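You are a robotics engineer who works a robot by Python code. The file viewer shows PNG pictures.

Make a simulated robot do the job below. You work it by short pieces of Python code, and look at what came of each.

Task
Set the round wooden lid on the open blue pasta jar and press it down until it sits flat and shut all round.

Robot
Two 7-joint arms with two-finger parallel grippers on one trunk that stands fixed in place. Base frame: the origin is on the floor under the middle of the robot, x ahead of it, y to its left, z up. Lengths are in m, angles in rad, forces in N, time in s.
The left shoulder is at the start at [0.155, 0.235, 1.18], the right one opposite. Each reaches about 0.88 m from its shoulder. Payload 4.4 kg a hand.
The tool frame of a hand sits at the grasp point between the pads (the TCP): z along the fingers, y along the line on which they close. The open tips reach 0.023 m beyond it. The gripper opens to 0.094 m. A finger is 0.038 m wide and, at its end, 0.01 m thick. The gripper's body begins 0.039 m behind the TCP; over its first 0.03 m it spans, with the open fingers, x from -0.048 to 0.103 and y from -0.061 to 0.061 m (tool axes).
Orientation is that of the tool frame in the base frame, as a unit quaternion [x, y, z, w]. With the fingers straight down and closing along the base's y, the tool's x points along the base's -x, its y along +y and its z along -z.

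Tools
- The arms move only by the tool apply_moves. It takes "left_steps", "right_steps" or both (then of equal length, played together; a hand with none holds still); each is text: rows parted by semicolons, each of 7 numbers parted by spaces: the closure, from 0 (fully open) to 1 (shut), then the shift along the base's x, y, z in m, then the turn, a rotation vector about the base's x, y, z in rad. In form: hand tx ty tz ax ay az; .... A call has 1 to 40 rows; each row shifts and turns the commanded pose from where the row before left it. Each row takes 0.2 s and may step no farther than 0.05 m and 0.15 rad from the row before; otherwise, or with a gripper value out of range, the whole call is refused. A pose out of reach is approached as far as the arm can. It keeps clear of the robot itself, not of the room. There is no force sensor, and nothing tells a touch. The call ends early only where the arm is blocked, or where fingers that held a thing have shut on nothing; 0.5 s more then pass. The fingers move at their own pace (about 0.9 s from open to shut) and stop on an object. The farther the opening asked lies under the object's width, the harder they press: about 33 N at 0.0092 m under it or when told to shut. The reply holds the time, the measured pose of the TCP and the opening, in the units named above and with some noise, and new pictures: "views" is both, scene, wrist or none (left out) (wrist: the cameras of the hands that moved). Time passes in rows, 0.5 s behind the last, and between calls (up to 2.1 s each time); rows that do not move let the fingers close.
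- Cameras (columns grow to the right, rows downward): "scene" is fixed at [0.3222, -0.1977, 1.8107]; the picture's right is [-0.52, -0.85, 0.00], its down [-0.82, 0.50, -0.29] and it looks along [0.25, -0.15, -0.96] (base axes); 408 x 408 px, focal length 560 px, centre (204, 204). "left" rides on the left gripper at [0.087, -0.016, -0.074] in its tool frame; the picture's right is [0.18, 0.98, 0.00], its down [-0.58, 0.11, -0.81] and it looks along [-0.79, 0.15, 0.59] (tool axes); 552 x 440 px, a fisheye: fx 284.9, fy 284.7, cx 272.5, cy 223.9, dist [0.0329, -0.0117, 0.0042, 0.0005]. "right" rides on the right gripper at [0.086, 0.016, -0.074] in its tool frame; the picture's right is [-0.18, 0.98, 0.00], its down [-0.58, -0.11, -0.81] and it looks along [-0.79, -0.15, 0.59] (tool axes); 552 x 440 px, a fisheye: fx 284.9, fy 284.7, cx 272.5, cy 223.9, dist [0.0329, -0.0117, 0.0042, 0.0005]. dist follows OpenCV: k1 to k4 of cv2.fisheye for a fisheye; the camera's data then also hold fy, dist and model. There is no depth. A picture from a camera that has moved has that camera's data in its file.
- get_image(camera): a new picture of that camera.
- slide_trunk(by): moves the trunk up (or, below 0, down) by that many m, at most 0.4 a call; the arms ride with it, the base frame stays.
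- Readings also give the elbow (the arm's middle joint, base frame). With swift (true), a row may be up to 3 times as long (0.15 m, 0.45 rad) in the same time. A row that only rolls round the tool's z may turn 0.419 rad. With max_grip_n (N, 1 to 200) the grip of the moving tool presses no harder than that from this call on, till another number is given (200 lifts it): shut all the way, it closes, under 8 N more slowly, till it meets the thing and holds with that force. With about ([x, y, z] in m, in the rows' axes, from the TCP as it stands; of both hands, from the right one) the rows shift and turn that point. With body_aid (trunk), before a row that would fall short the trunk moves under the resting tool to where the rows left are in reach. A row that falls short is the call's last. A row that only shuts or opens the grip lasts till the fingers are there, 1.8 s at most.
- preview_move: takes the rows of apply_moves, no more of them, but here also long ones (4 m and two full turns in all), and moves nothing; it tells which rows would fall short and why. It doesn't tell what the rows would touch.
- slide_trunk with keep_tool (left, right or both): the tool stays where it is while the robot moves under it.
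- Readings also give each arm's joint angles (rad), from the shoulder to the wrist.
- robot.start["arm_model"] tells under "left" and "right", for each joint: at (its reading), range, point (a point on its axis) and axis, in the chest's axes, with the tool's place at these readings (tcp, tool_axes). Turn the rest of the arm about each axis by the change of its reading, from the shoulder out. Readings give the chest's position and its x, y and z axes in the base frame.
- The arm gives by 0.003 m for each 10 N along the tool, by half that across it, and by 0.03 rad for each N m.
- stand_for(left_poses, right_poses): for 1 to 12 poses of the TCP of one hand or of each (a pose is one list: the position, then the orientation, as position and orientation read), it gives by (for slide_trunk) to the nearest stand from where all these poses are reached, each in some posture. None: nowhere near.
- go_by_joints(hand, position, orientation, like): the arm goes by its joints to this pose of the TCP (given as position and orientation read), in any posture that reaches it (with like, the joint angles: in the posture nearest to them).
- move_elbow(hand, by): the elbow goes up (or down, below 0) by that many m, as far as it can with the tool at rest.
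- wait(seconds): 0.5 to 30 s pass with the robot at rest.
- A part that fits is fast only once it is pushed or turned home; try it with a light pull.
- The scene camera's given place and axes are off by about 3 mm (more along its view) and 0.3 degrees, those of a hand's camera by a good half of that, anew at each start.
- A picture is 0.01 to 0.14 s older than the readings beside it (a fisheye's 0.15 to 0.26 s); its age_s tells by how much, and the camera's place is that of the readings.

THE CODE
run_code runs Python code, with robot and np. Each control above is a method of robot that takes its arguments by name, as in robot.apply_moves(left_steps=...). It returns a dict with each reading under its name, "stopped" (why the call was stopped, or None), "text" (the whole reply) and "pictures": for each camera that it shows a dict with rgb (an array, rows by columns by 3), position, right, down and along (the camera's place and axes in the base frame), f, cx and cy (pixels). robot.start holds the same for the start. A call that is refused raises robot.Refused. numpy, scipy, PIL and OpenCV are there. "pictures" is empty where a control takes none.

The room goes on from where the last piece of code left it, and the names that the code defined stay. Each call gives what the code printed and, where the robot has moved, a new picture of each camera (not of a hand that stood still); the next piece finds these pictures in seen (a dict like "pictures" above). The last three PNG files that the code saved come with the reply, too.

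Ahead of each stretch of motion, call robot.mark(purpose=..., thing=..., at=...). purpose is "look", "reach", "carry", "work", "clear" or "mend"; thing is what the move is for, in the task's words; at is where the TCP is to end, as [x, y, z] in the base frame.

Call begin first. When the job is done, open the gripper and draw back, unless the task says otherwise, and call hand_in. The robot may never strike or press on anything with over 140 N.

Request:
begin()

```text
The code runs in /workdir/runs/start0.
time: 0.0
left_position: [0.5414, -0.0663, 1.2301]
left_orientation: [0.0, 1.0, 0.001, 0.0]
left_width: 0.0942
left_joint angles: [2.054, 0.595, -0.991, 1.658, -1.295, 1.885, -1.55]
left_elbow: [0.5154, 0.2611, 1.2796]
right_position: [0.2905, -0.3975, 1.1867]
right_orientation: [-0.001, 1.0, 0.0, 0.0]
right_width: 0.0942
right_joint angles: [-0.452, 1.487, 1.497, 2.473, -0.923, 2.011, -2.26]
right_elbow: [0.0777, -0.6188, 1.1872]
trunk travel left (down, up): [-0.17, 0.218]
chest position: [0.1074, -0.0001, 1.1634]
chest axes: [[0.9531, 0.0002, -0.3025], [-0.0002, 1.0, 0.0], [0.3025, 0.0001, 0.9531]]
at 0 s; pictures: scene, right, left
```

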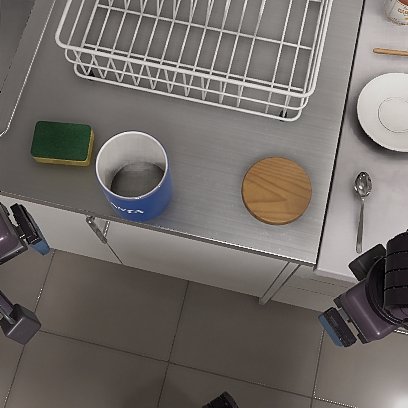

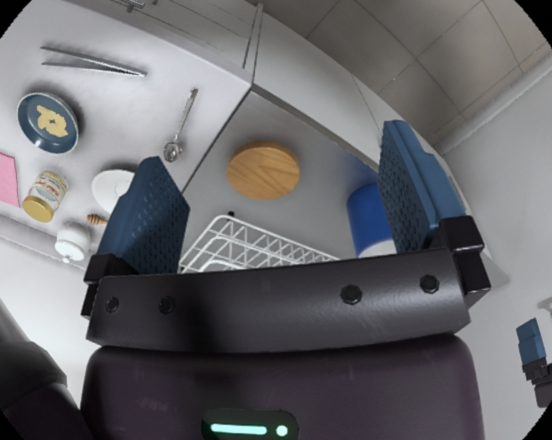

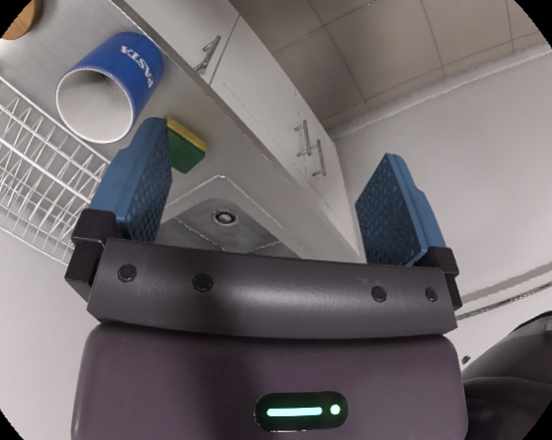

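```python
from PIL import Image
import cv2, json
S=robot.start
print({k:v for k,v in S.items() if k not in('pictures',)})
for n,p in S['pictures'].items():
    print(n,{k:v for k,v in p.items() if k!='rgb'})
    Image.fromarray(p['rgb']).resize((p['rgb'].shape[1]*3,p['rgb'].shape[0]*3),Image.BICUBIC).save(f'{n}0.png')
```

```text
{'stopped': None, 'text': 'time: 0.0\nleft_position: [0.5414, -0.0663, 1.2301]\nleft_orientation: [0.0, 1.0, 0.001, 0.0]\nleft_width: 0.0942\nleft_joint angles: [2.054, 0.595, -0.991, 1.658, -1.295, 1.885, -1.55]\nleft_elbow: [0.5154, 0.2611, 1.2796]\nright_position: [0.2905, -0.3975, 1.1867]\nright_orientation: [-0.001, 1.0, 0.0, 0.0]\nright_width: 0.0942\nright_joint angles: [-0.452, 1.487, 1.497, 2.473, -0.923, 2.011, -2.26]\nright_elbow: [0.0777, -0.6188, 1.1872]\ntrunk travel left (down, up): [-0.17, 0.218]\nchest position: [0.1074, -0.0001, 1.1634]\nchest axes: [[0.9531, 0.0002, -0.3025], [-0.0002, 1.0, 0.0], [0.3025, 0.0001, 0.9531]]', 'time': 0.0, 'left_position': [0.5414, -0.0663, 1.2301], 'left_orientation': [0.0, 1.0, 0.001, 0.0], 'left_width': 0.0942, 'left_joint angles': [2.054, 0.595, -0.991, 1.658, -1.295, 1.885, -1.55], 'left_elbow': [0.5154, 0.2611, 1.2796], 'right_position': [0.2905, -0.3975, 1.1867], 'right_orientation': [-0.001, 1.0, 0.0, 0.0], 'right_width': 0.0942, 'right_joint angles': [-0.452, 1.487, 1.497, 2.473, -0.923, 2.011, -2.26], 'right_elbow': [0.0777, -0.6188, 1.1872], 'trunk travel left (down, up)': [-0.17, 0.218], 'chest position': [0.1074, -0.0001, 1.1634], 'chest axes': [[0.9531, 0.0002, -0.3025], [-0.0002, 1.0, 0.0], [0.3025, 0.0001, 0.9531]], 'arm_model': {'left': {'at': [2.05478, 0.59551, -0.99187, 1.65859, -1.29521, 1.88478, -1.54915], 'range': [[-1.15192, 2.96706], [-0.40143, 2.56563], [-2.56563, 2.56563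], [0.03491, 2.51327], [-2.86234, 2.86234], [-2.00713, 2.00713], [-3.00197, 3.00197]], 'point': [[0.02, 0.1708, 0.0], [0.0393, 0.2353, 0.0306], [0.1345, 0.2518, 0.088], [0.3551, 0.2604, 0.2326], [0.3693, 0.1572, 0.2816], [0.3427, -0.0662, 0.3493], [0.3594, -0.0662, 0.2969]], 'axis': [[0.0, -0.9553, -0.2955], [-0.4653, -0.2616, 0.8456], [-0.8468, -0.1466, -0.5113], [0.5305, -0.303, -0.7917], [0.113, 0.9509, -0.2882], [0.9528, -0.0214, 0.303], [-0.303, 0.0, 0.953]], 'slides': [False, False, False, False, False, False, False], 'tcp': [0.3918, -0.0662, 0.1949], 'tool_axes': [[-0.953, -0.0003, -0.303], [-0.0003, 1.0, -0.0001], [0.303, 0.0, -0.953]]}, 'right': {'at': [-0.45134, 1.48685, 1.49714, 2.47383, -0.92345, 2.00992, -2.26003], 'range': [[-1.15192, 2.96706], [-0.40143, 2.56563], [-2.56563, 2.56563], [0.03491, 2.51327], [-2.86234, 2.86234], [-2.00713, 2.00713], [-3.00197, 3.00197]], 'point': [[0.02, -0.1708, 0.0], [0.0105, -0.2441, 0.0021], [-0.0079, -0.3548, -0.0033], [-0.0358, -0.6169, 0.0118], [0.019, -0.5619, 0.0967], [0.1175, -0.3976, 0.2329], [0.1341, -0.3976, 0.1804]], 'axis': [[0.0, -0.9553, 0.2955], [-0.8999, 0.1289, 0.4167], [-0.1634, -0.9854, -0.0481], [-0.8676, 0.1203, 0.4824], [0.4191, 0.6991, 0.5794], [-0.7366, 0.6348, -0.2332], [0.3023, 0.0006, -0.9532]], 'slides': [False, False, False, False, False, False, False], 'tcp': [0.1665, -0.3975, 0.0784], 'tool_axes': [[-0.9532, -0.0014, -0.3023], [-0.0015, 1.0, 0.0002], [0.3023, 0.0006, -0.9532]]}}}
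scene {'position': array([ 0.3222, -0.1977,  1.8107]), 'right': array([-0.5229, -0.8524,  0.    ]), 'down': array([-0.8161,  0.5007, -0.2885]), 'along': array([ 0.2459, -0.1509, -0.9575]), 'f': 560.5, 'cx': 204.0, 'cy': 204.0, 'age_s': 0.096}
right {'position': array([ 0.206 , -0.3826,  1.2633]), 'right': array([1.825e-01, 9.832e-01, 3.000e-04]), 'down': array([ 0.5804, -0.108 ,  0.8072]), 'along': array([ 0.7937, -0.1471, -0.5903]), 'f': 284.9, 'cx': 272.5, 'cy': 223.9, 'fy': 284.7, 'dist': array([ 0.0329, -0.0117,  0.0042,  0.0005]), 'model': 'fisheye', 'age_s': 0.222}
left {'position': array([ 0.456 , -0.0818,  1.3035]), 'right': array([-1.846e-01,  9.828e-01,  4.000e-04]), 'down': array([0.581 , 0.1088, 0.8066]), 'along': array([ 0.7928,  0.1491, -0.5911]), 'f': 284.9, 'cx': 272.5, 'cy': 223.9, 'fy': 284.7, 'dist': array([ 0.0329, -0.0117,  0.0042,  0.0005]), 'model': 'fisheye', 'age_s': 0.219}
at 0 s; pictures: scene0.png, right0.png, left0.png
```

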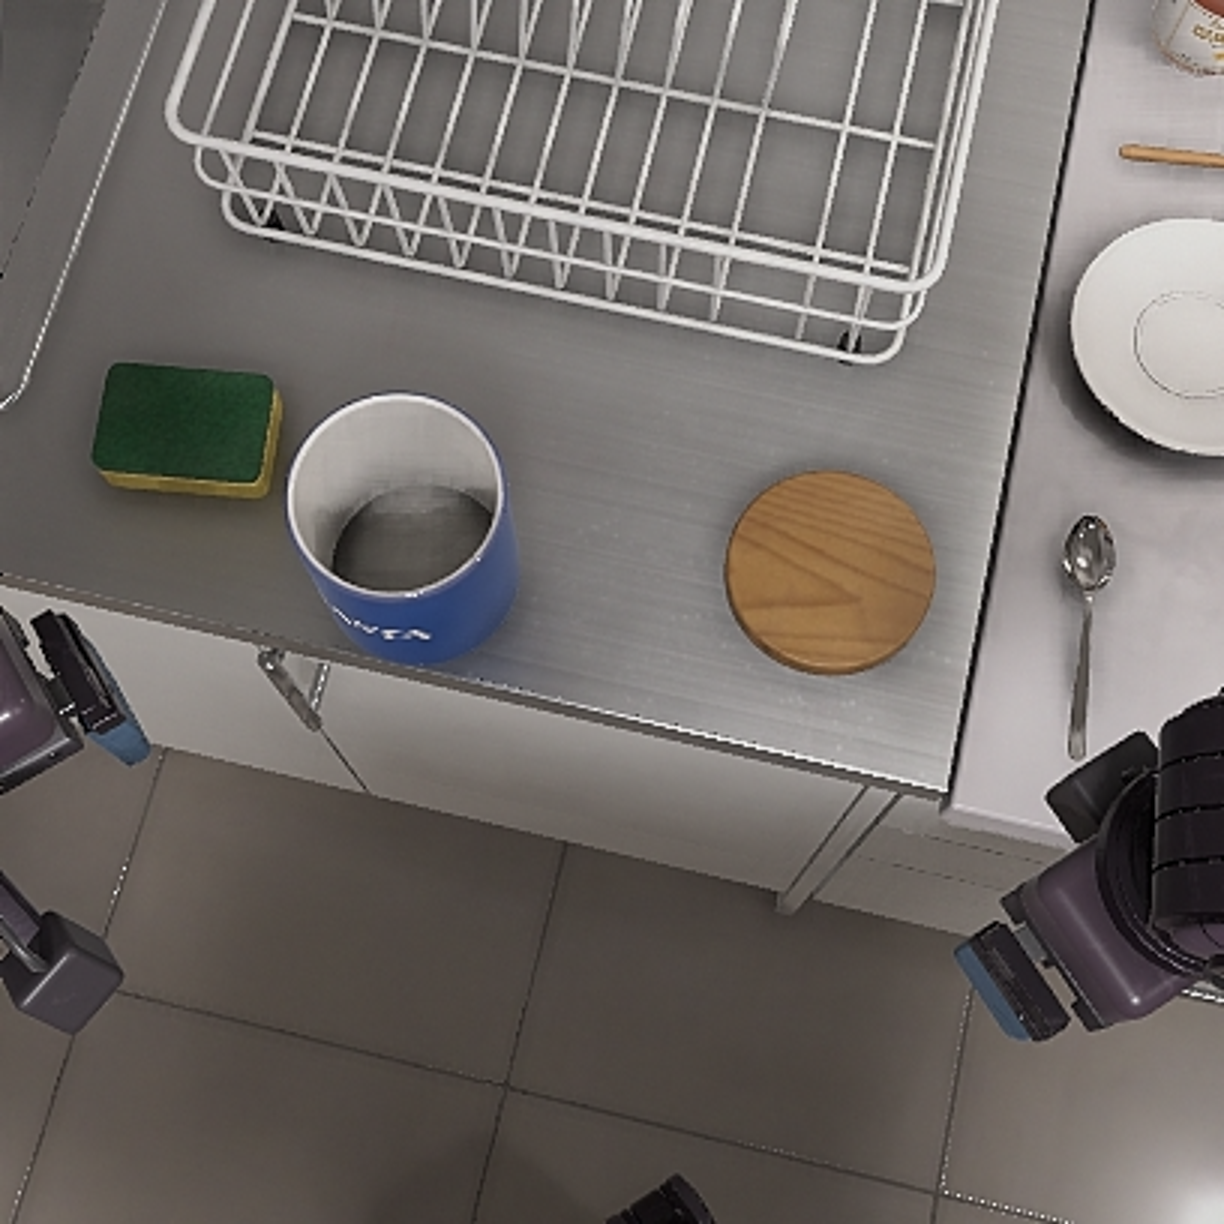

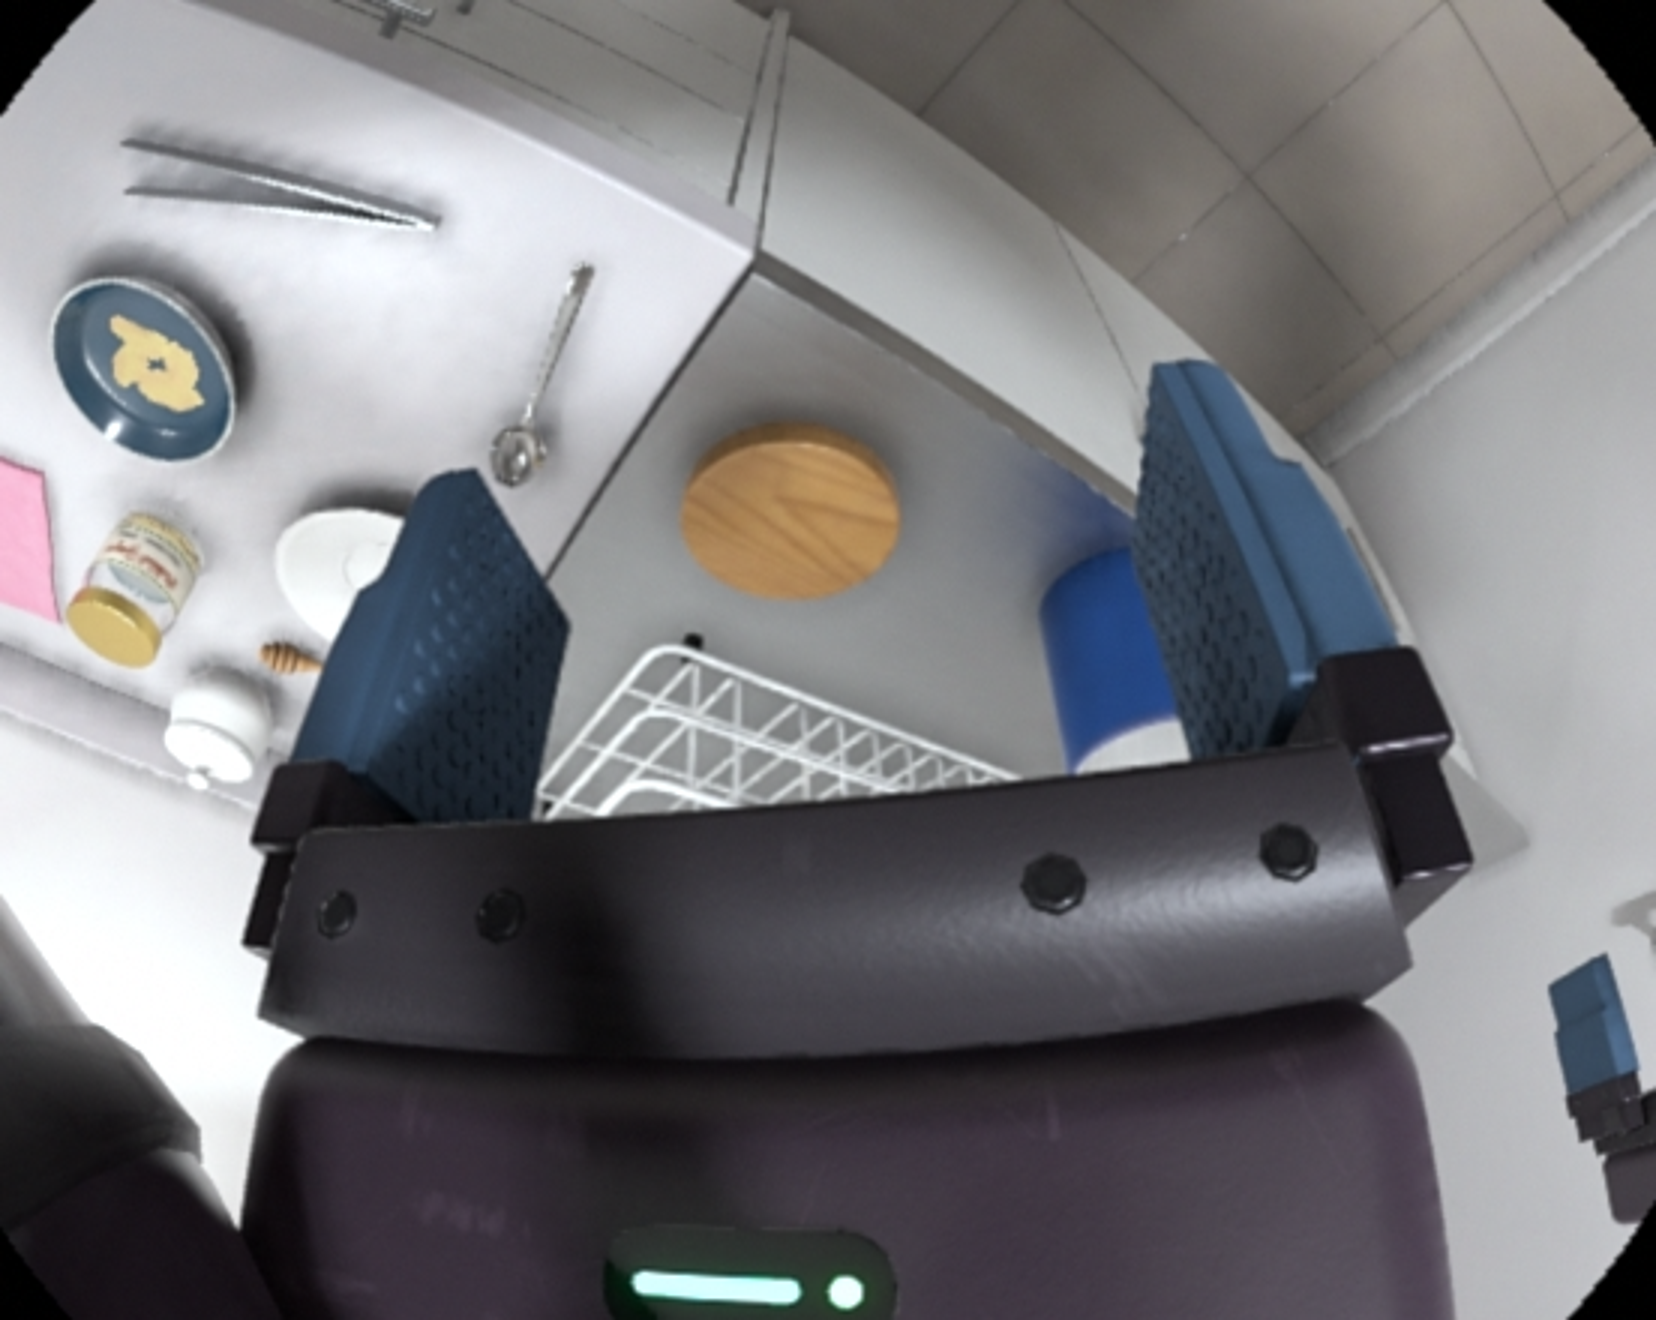

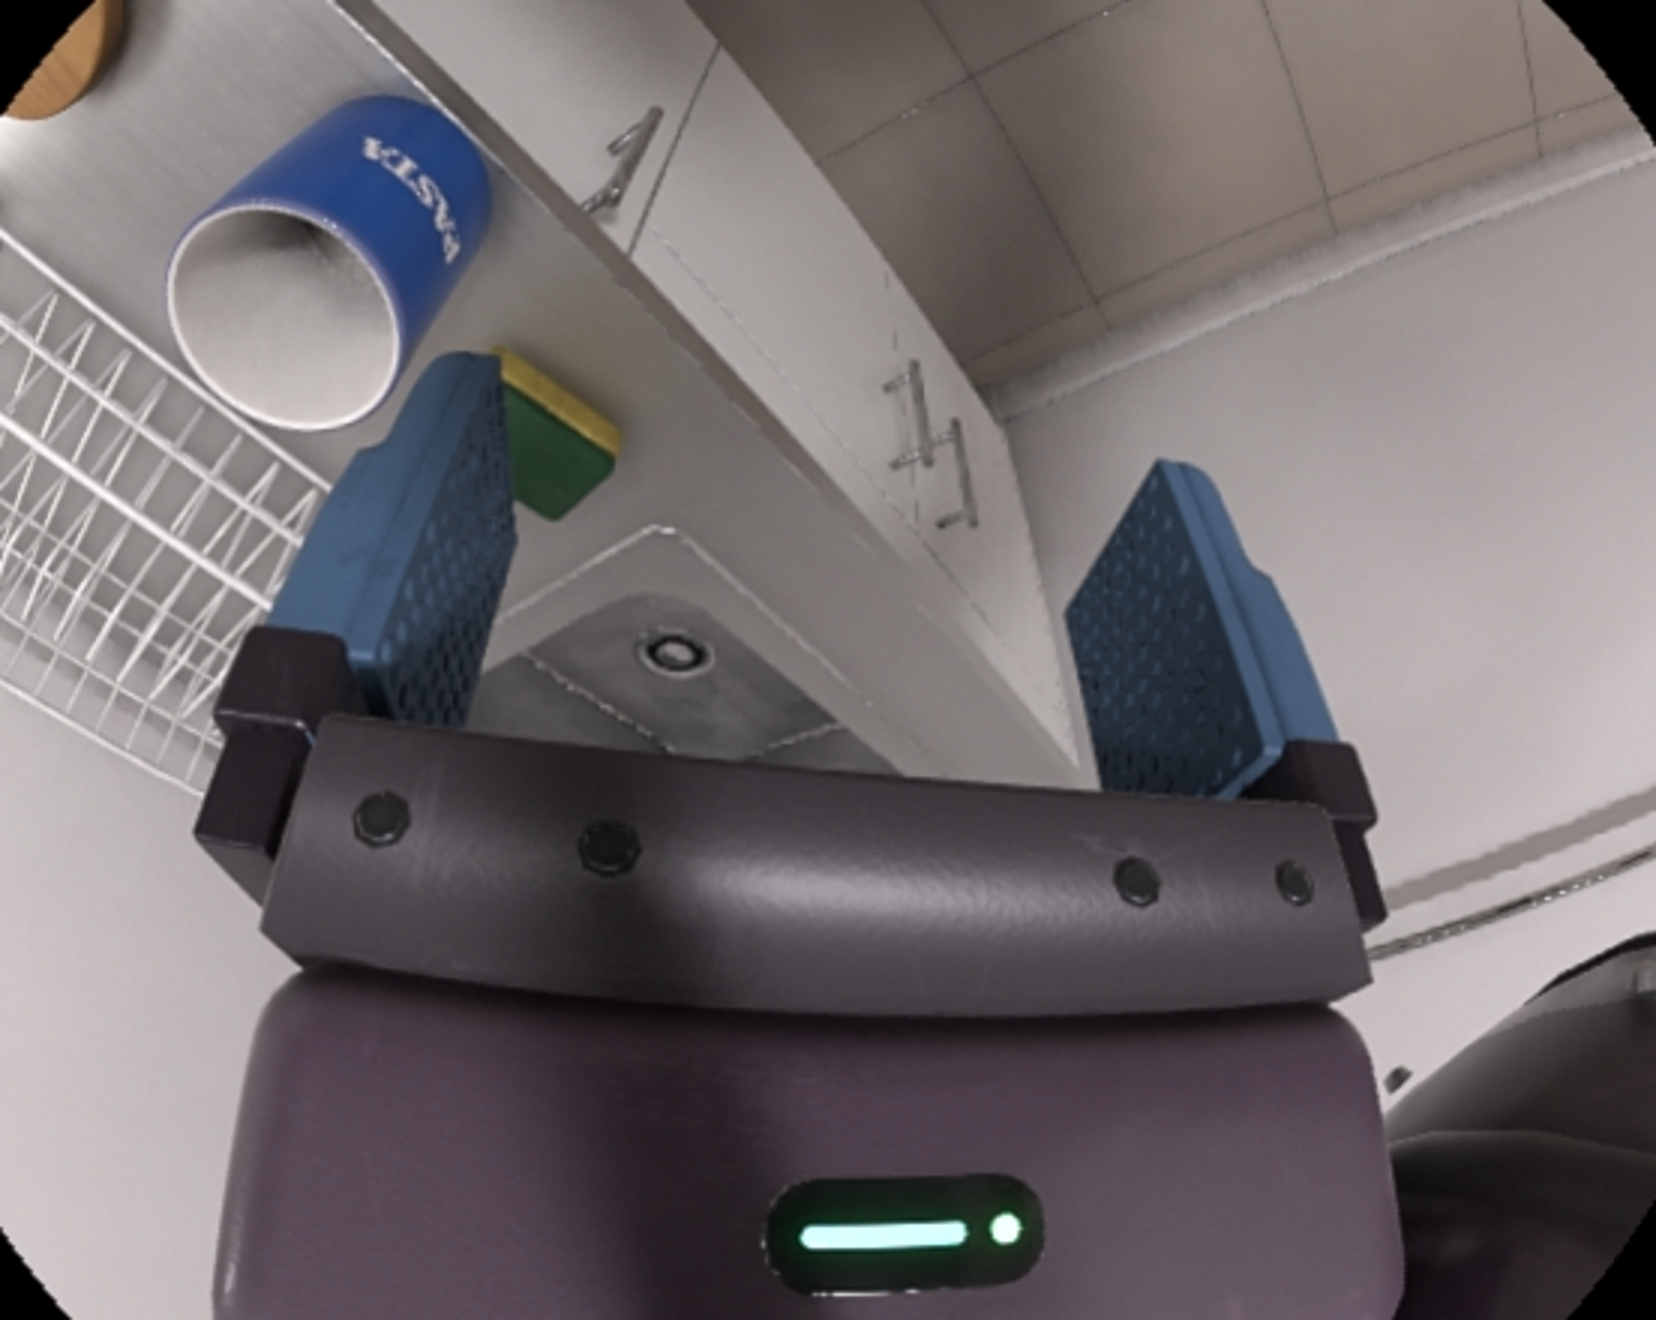

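```python
from scipy.optimize import least_squares
from scipy.spatial.transform import Rotation as Rot
def proj(cam,P):
    P=np.atleast_2d(P)-np.array(cam['position'])
    x=P@np.array(cam['right']);y=P@np.array(cam['down']);z=P@np.array(cam['along'])
    if cam.get('model')=='fisheye':
        r=np.hypot(x,y);th=np.arctan2(r,z);k=cam['dist']
        td=th*(1+k[0]*th**2+k[1]*th**4+k[2]*th**6+k[3]*th**8)
        s=td/np.maximum(r,1e-9)
        return np.c_[cam['cx']+cam['f']*x*s,cam['cy']+cam['fy']*y*s]
    return np.c_[cam['cx']+cam['f']*x/z,cam['cy']+cam['f']*y/z]
def ray(cam,uv):
    uv=np.atleast_2d(np.array(uv,float))
    a=(uv[:,0]-cam['cx'])/cam['f'];b=(uv[:,1]-cam['cy'])/cam.get('fy',cam['f'])
    if cam.get('model')=='fisheye':
        td=np.hypot(a,b);th=td.copy();k=cam['dist']
        for _ in range(30):
            th=td/(1+k[0]*th**2+k[1]*th**4+k[2]*th**6+k[3]*th**8)
        s=np.sin(th)/np.maximum(td,1e-9);d=np.c_[a*s,b*s,np.cos(th)]
    else:
        d=np.c_[a,b,np.ones_like(a)];d/=np.linalg.norm(d,axis=1)[:,None]
    M=np.array([cam['right'],cam['down'],cam['along']])
    return d@M
def onz(cam,uv,z):
    d=ray(cam,uv);p=np.array(cam['position']);t=(z-p[2])/d[:,2]
    return p+d*t[:,None]
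def tri(obs):
    A=np.zeros((3,3));b=np.zeros(3)
    for cam,uv in obs:
        d=ray(cam,uv)[0];M=np.eye(3)-np.outer(d,d);A+=M;b+=M@np.array(cam['position'])
    X=np.linalg.solve(A,b)
    return X,[np.round(proj(c,X)[0]-np.array(uv),1) for c,uv in obs]
def avg(name,n=8):
    ims=[robot.get_image(camera=name) for _ in range(n)]
    ps=[i['pictures'][name] if 'pictures' in i else i for i in ims]
    c=dict(ps[-1]);c['rgb']=np.mean([p['rgb'].astype(float) for p in ps],0)
    for k in('position','right','down','along'): c[k]=np.mean([p[k] for p in ps],0)
    return c,ims
def crop(cam,box,s,fn,pts=None,gain=1):
    im=Image.fromarray(np.clip(np.array(cam['rgb'],float)*gain,0,255).astype(np.uint8)).crop(box)
    im=np.array(im.resize((im.width*s,im.height*s),Image.BICUBIC))
    if pts is not None:
        for col,P in pts:
            for u,v in P:
                cv2.circle(im,(int(round((u-box[0]+.5)*s-.5)),int(round((v-box[1]+.5)*s-.5))),1,col,-1)
    Image.fromarray(im).save(fn)
r=robot.get_image(camera='scene');print(r.keys(), r.get('time'))
C0={n:avg(n)[0] for n in('scene','right','left')}
crop(C0['scene'],(80,115,340,275),5,'a.png')
crop(C0['right'],(205,120,325,220),10,'b.png')
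crop(C0['left'],(0,0,180,160),7,'c.png')
sc,rc,lc=C0['scene'],C0['right'],C0['left']
print(tri([(sc,(830/3,569/3)),(rc,(792/3,520/3))]))
print(tri([(sc,(397/3,495/3)),(lc,(285/3,315/3))]))
print(tri([(sc,(947/3,790/3)),(rc,(757/3,266/3))]))
```

```text
dict_keys(['stopped', 'text', 'taken', 'pictures']) None
(array([ 0.504515  , -0.44996929,  0.94178079]), [array([ 0.7, -0.6]), array([ 0.8, -0.4])])
(array([ 0.63210084, -0.2618484 ,  1.02616911]), [array([-0.2, -0.3]), array([-0.1, -0.5])])
(array([ 0.37241097, -0.43993953,  0.91741284]), [array([ 0.1, -0.2]), array([ 0.1, -0.2])])
at 0 s; pictures: a.png, b.png, c.png
```

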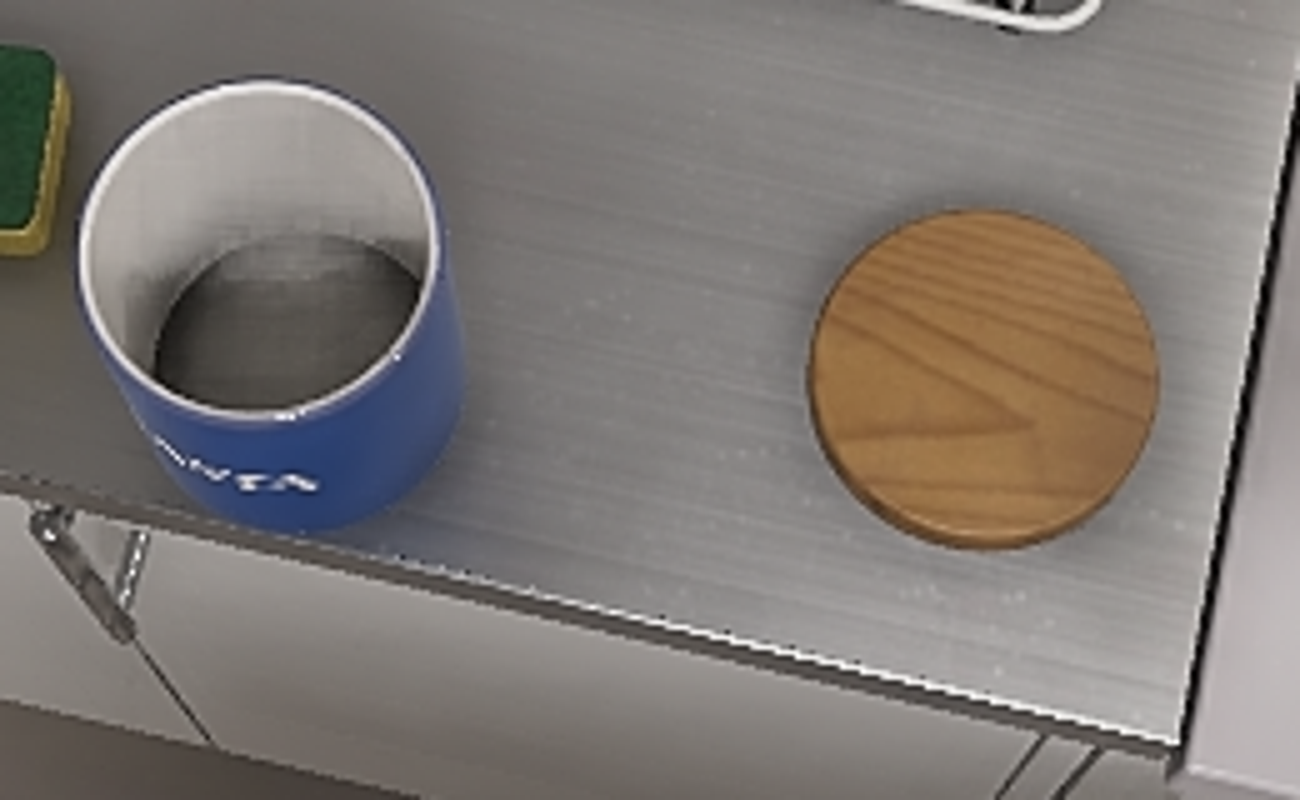

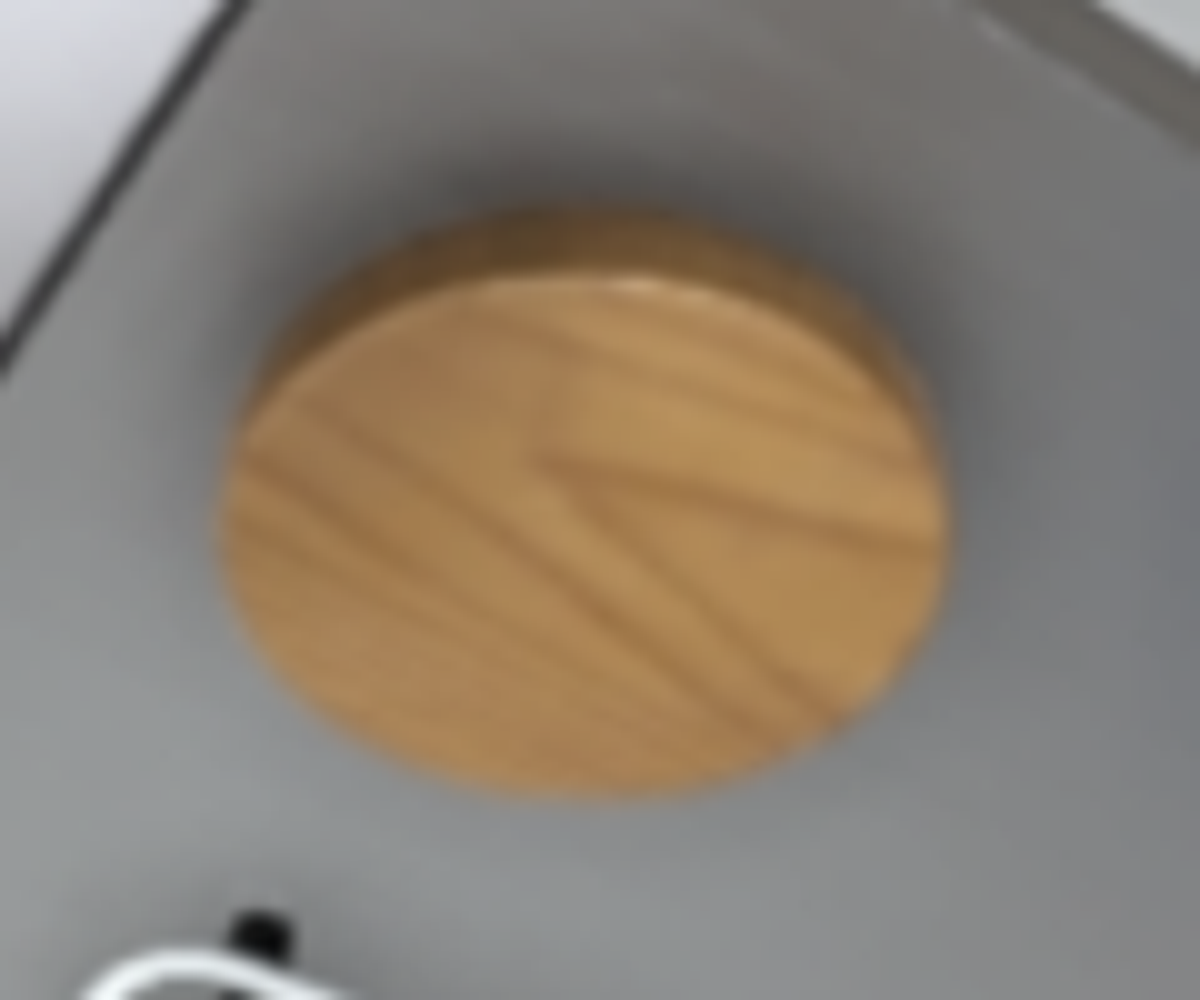

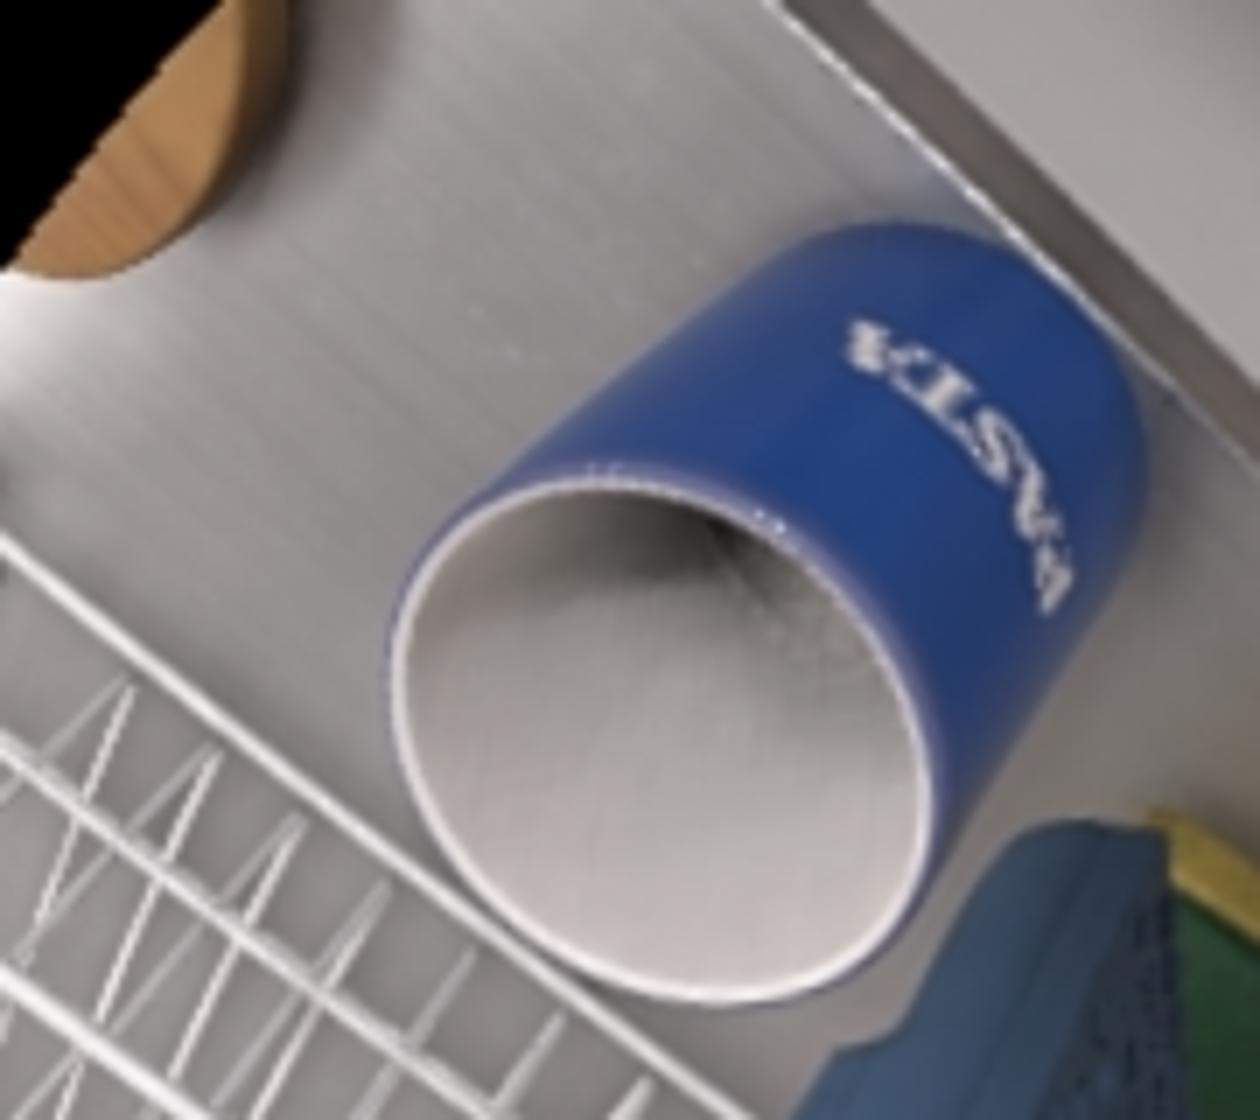

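```python
from scipy.ndimage import map_coordinates, gaussian_filter
from scipy.spatial import ConvexHull
def circ(c,r,z,n=360):
    a=np.linspace(0,2*np.pi,n,endpoint=False);return np.c_[c[0]+r*np.cos(a),c[1]+r*np.sin(a),np.full(n,z)]
def crop(cam,box,s,fn,pts=None,gain=1):
    im=Image.fromarray(np.clip(np.array(cam['rgb'],float)*gain,0,255).astype(np.uint8)).crop(box)
    im=np.array(im.resize((im.width*s,im.height*s),Image.BICUBIC))
    if pts is not None:
        for col,P in pts:
            for u,v in P:
                cv2.circle(im,(int(round((u-box[0])*s-.5)),int(round((v-box[1])*s-.5))),1,col,-1)
    Image.fromarray(im).save(fn)
def contour(f,thr,seed,s=6):
    g=cv2.resize(f.astype(np.float32),None,fx=s,fy=s,interpolation=cv2.INTER_CUBIC)
    cs,_=cv2.findContours((g>thr).astype(np.uint8),cv2.RETR_EXTERNAL,cv2.CHAIN_APPROX_NONE)
    for c in cs:
        if cv2.pointPolygonTest(c,(seed[0]*s,seed[1]*s),False)>0: return (c[:,0,:]+.5)/s
def polydist(poly,pts):
    a=poly;b=np.roll(poly,-1,0);ab=b-a
    ap=pts[:,None]-a[None];t=np.clip((ap*ab).sum(2)/np.maximum((ab*ab).sum(1),1e-12),0,1)
    d=np.linalg.norm(ap-t[...,None]*ab,axis=2);i=d.argmin(1);k=np.arange(len(pts))
    sg=np.sign(ab[i,0]*ap[k,i,1]-ab[i,1]*ap[k,i,0])
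    area=np.sum(a[:,0]*b[:,1]-a[:,1]*b[:,0])
    return -d[k,i]*sg*np.sign(area)
def hull(uv): return uv[ConvexHull(uv).vertices]
def woodness(c): 
    im=np.array(c['rgb'],float);return (im[...,0]-im[...,2])/(im.sum(2)/3+5)
lid_s=contour(woodness(sc),0.42,(277,190))[::6]
lid_r=contour(woodness(rc),0.33,(264,172))[::6]
lid_l=np.array([(290,20),(288,55),(268,105),(235,165),(190,232),(150,262),(100,279),(50,280)])/7
top_r=np.array([(250,430),(320,352),(400,305),(500,275),(600,268),(700,283),(800,325),(880,385)])/10+[205,120]
def res(p):
    x,y,z,r,h=p;P=np.r_[circ((x,y),r,z,120),circ((x,y),r,z-h,120)]
    return np.r_[polydist(hull(proj(sc,P)),lid_s),polydist(hull(proj(rc,P)),lid_r),polydist(hull(proj(lc,P)),lid_l),2*polydist(proj(rc,circ((x,y),r,z)),top_r)]
f=least_squares(res,[.5,-.45,.94,.055,.015],x_scale=.01);print('lid',f.x,np.std(f.fun));LID=f.x
# jar : centre of the white rim line
rim_s=np.array([(265,87),(180,108),(112,175),(86,260),(105,335),(165,395),(250,417),(335,397),(405,335),(435,250),(415,170),(350,107)])/5+[80,115]
rim_l=np.array([(610,483),(500,505),(425,580),(398,680),(425,810),(500,915),(600,978),(720,997),(830,968),(905,890),(926,790),(895,670),(820,568),(720,505)])/7
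bot_s=np.array([(200,500),(250,524),(300,530),(350,522),(400,495),(440,452),(461,400)])/5+[80,115]
bot_l=np.array([(800,245),(850,227),(900,222),(960,230),(1020,255),(1080,305),(1120,360),(1143,430),(1143,490)])/7
side_l=np.array([(700,315),(600,400),(520,465),(1080,625),(1020,720)])/7
side_r=np.array([(1040,610),(1048,660),(1062,750),(1060,575),(1090,555),(1125,547)])/3
def resj(p):
    x,y,z,r,R,z0=p;P=np.r_[circ((x,y),R,z,120),circ((x,y),R,z0,120)];Q=circ((x,y),r,z)
    return np.r_[polydist(proj(sc,Q),rim_s),polydist(proj(lc,Q),rim_l),polydist(hull(proj(sc,P)),bot_s),polydist(hull(proj(lc,P)),np.r_[bot_l,side_l]),polydist(hull(proj(rc,P)),side_r)]
f=least_squares(resj,[.63,-.26,1.03,.05,.055,.915],x_scale=.01);print('jar',f.x,np.round(f.fun,1));JAR=f.x
def overlay(c):
    x,y,z,r,h=LID;X,Y,Z,r2,R,z0=JAR
    return [((255,0,0),proj(c,np.r_[circ((x,y),r,z,90),circ((x,y),r,z-h,90)])),((0,255,0),proj(c,np.r_[circ((X,Y),r2,Z,90),circ((X,Y),R,Z,90),circ((X,Y),R,z0,90)]))]
crop(sc,(80,115,340,275),5,'a.png',overlay(sc))
crop(rc,(205,120,405,280),6,'b.png',overlay(rc))
crop(lc,(0,0,180,160),7,'c.png',overlay(lc))
for z in (0.90,0.91,0.92):
    print(z,onz(sc,np.array([(0,470),(600,610),(1175,742)])/5+[80,115],z).round(4).tolist(),onz(lc,np.array([(770,0),(1000,228),(1260,470)])/7,z).round(4).tolist(),onz(rc,np.array([(755,270),(950,395),(1130,515)])/3,z).round(4).tolist())
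```

```text
lid [ 0.50468606 -0.44985326  0.94683673  0.05586554  0.01534932] 1.14097498646193
jar [ 0.63091586 -0.26081942  1.0347344   0.05165372  0.05445818  0.9171847 ] [-0.9 -1.2 -1.9 -1.   0.1  1.1  1.4  1.4  1.   0.9  0.2 -0.4 -1.1 -1.1
 -1.4 -1.   0.3  1.5  1.6  0.8  0.3  0.2  0.2  0.3  0.3 -0.3  0.7  1.
  1.   1.2  1.   0.9  0.7 -1.3 -0.8 -0.5 -0.1  0.2  0.2  0.5  0.3 -0.3
 -1.  -1.4 -1.4 -1.2 -1.2  1.1  1.4  2.5 -0.1 -0.5 -1.7]
0.9 [[0.6583, -0.1577, 0.9], [0.5106, -0.3055, 0.9], [0.3737, -0.4435, 0.9]] [[0.5332, -0.291, 0.9], [0.5843, -0.2425, 0.9], [0.6376, -0.1863, 0.9]] [[0.3829, -0.4444, 0.9], [0.4703, -0.3624, 0.9], [0.572, -0.2596, 0.9]]
0.91 [[0.6546, -0.1582, 0.91], [0.5085, -0.3043, 0.91], [0.3731, -0.4408, 0.91]] [[0.5313, -0.2858, 0.91], [0.5811, -0.2385, 0.91], [0.6331, -0.1837, 0.91]] [[0.378, -0.4427, 0.91], [0.463, -0.363, 0.91], [0.5619, -0.263, 0.91]]
0.92 [[0.6509, -0.1586, 0.92], [0.5065, -0.3031, 0.92], [0.3726, -0.4381, 0.92]] [[0.5294, -0.2807, 0.92], [0.578, -0.2345, 0.92], [0.6286, -0.1812, 0.92]] [[0.3732, -0.441, 0.92], [0.4558, -0.3635, 0.92], [0.5519, -0.2664, 0.92]]
at 0 s; pictures: a.png, b.png, c.png
```

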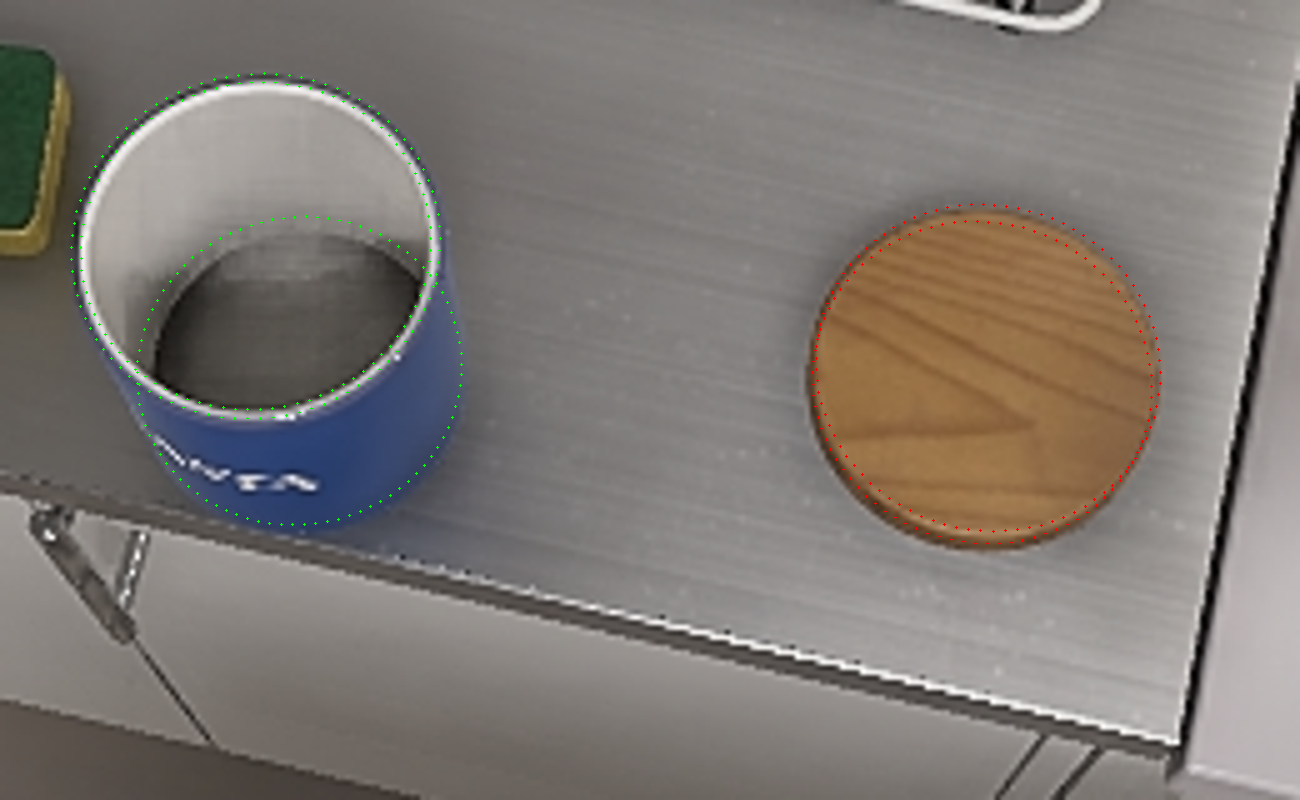

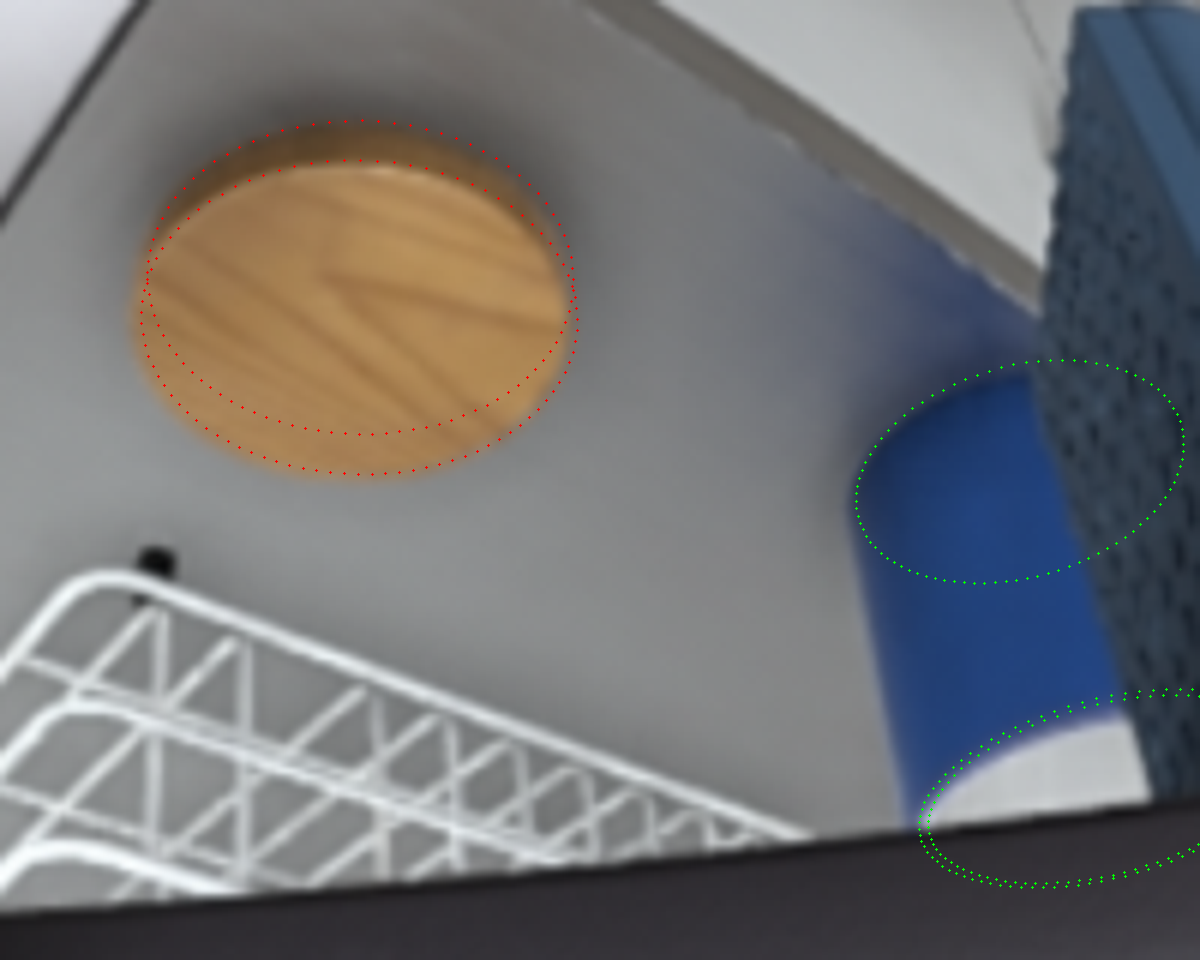

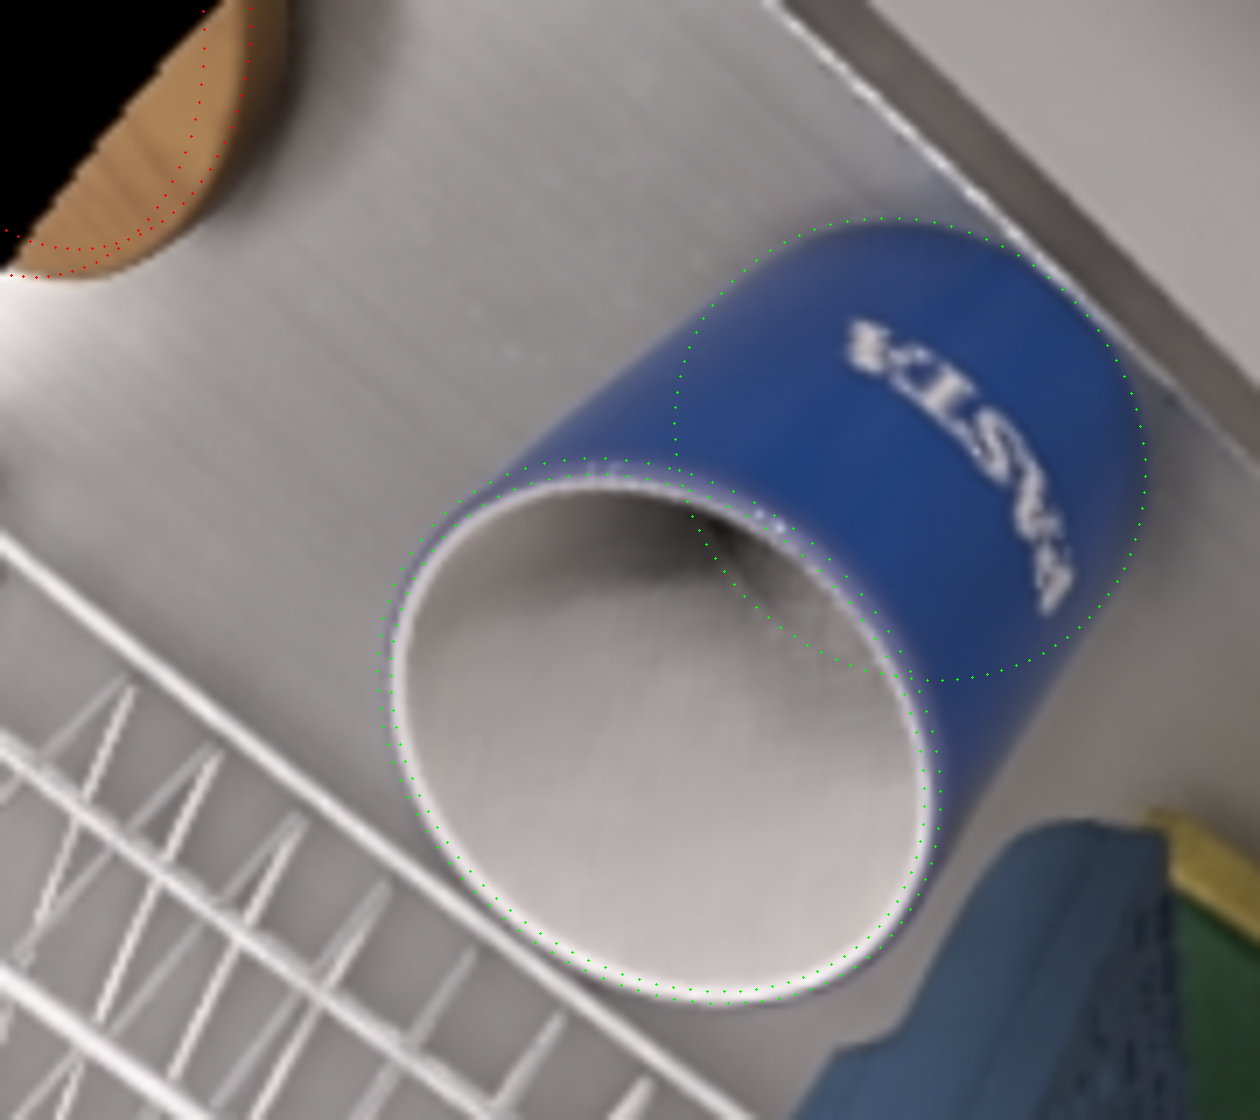

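```python
def toolframe(S,h): return np.array(S[h+'_position']),Rot.from_quat(S[h+'_orientation']).as_matrix()
def onplane_tool(cam,S,h,uv,y):
    p,R=toolframe(S,h);o=R.T@(np.array(cam['position'])-p);d=ray(cam,uv)@R
    return (o+d*((y-o[1])/d[:,1])[:,None]).round(4)
print('L far finger',onplane_tool(lc,S,'left',np.array([(1160,460),(1110,535),(1065,610),(1100,790),(1265,755),(1215,600)])/3,0.047))
print('L near finger',onplane_tool(lc,S,'left',np.array([(500,355),(517,540),(468,725),(385,660),(440,500)])/3,-0.047))
print('R far finger',onplane_tool(rc,S,'right',np.array([(476,468),(569,625),(532,820)])/3,-0.047))
print('R near finger',onplane_tool(rc,S,'right',np.array([(1155,364),(1132,555),(1193,758),(1290,680)])/3,0.047))
crop(lc,(330,130,480,290),7,'a.png',gain=1.6)
crop(sc,(0,180,110,360),7,'b.png',gain=1.6)
crop(rc,(160,190,360,290),7,'c.png')
```

```text
L far finger [[ 0.021   0.047   0.0195]
 [ 0.0038  0.047   0.0208]
 [-0.0148  0.047   0.0206]
 [-0.0156  0.047  -0.0143]
 [ 0.0208  0.047  -0.0298]
 [ 0.0211  0.047  -0.0075]]
L near finger [[ 0.0177 -0.047   0.0248]
 [-0.0194 -0.047   0.0251]
 [-0.0218 -0.047  -0.0101]
 [ 0.0142 -0.047  -0.025 ]
 [ 0.0159 -0.047  -0.003 ]]
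R far finger [[ 0.0195 -0.047   0.0147]
 [-0.016  -0.047   0.0139]
 [-0.0168 -0.047  -0.0227]]
R near finger [[ 0.0202  0.047   0.0141]
 [-0.0168  0.047   0.0149]
 [-0.0159  0.047  -0.023 ]
 [ 0.0197  0.047  -0.0353]]
at 0 s; pictures: a.png, b.png, c.png
```

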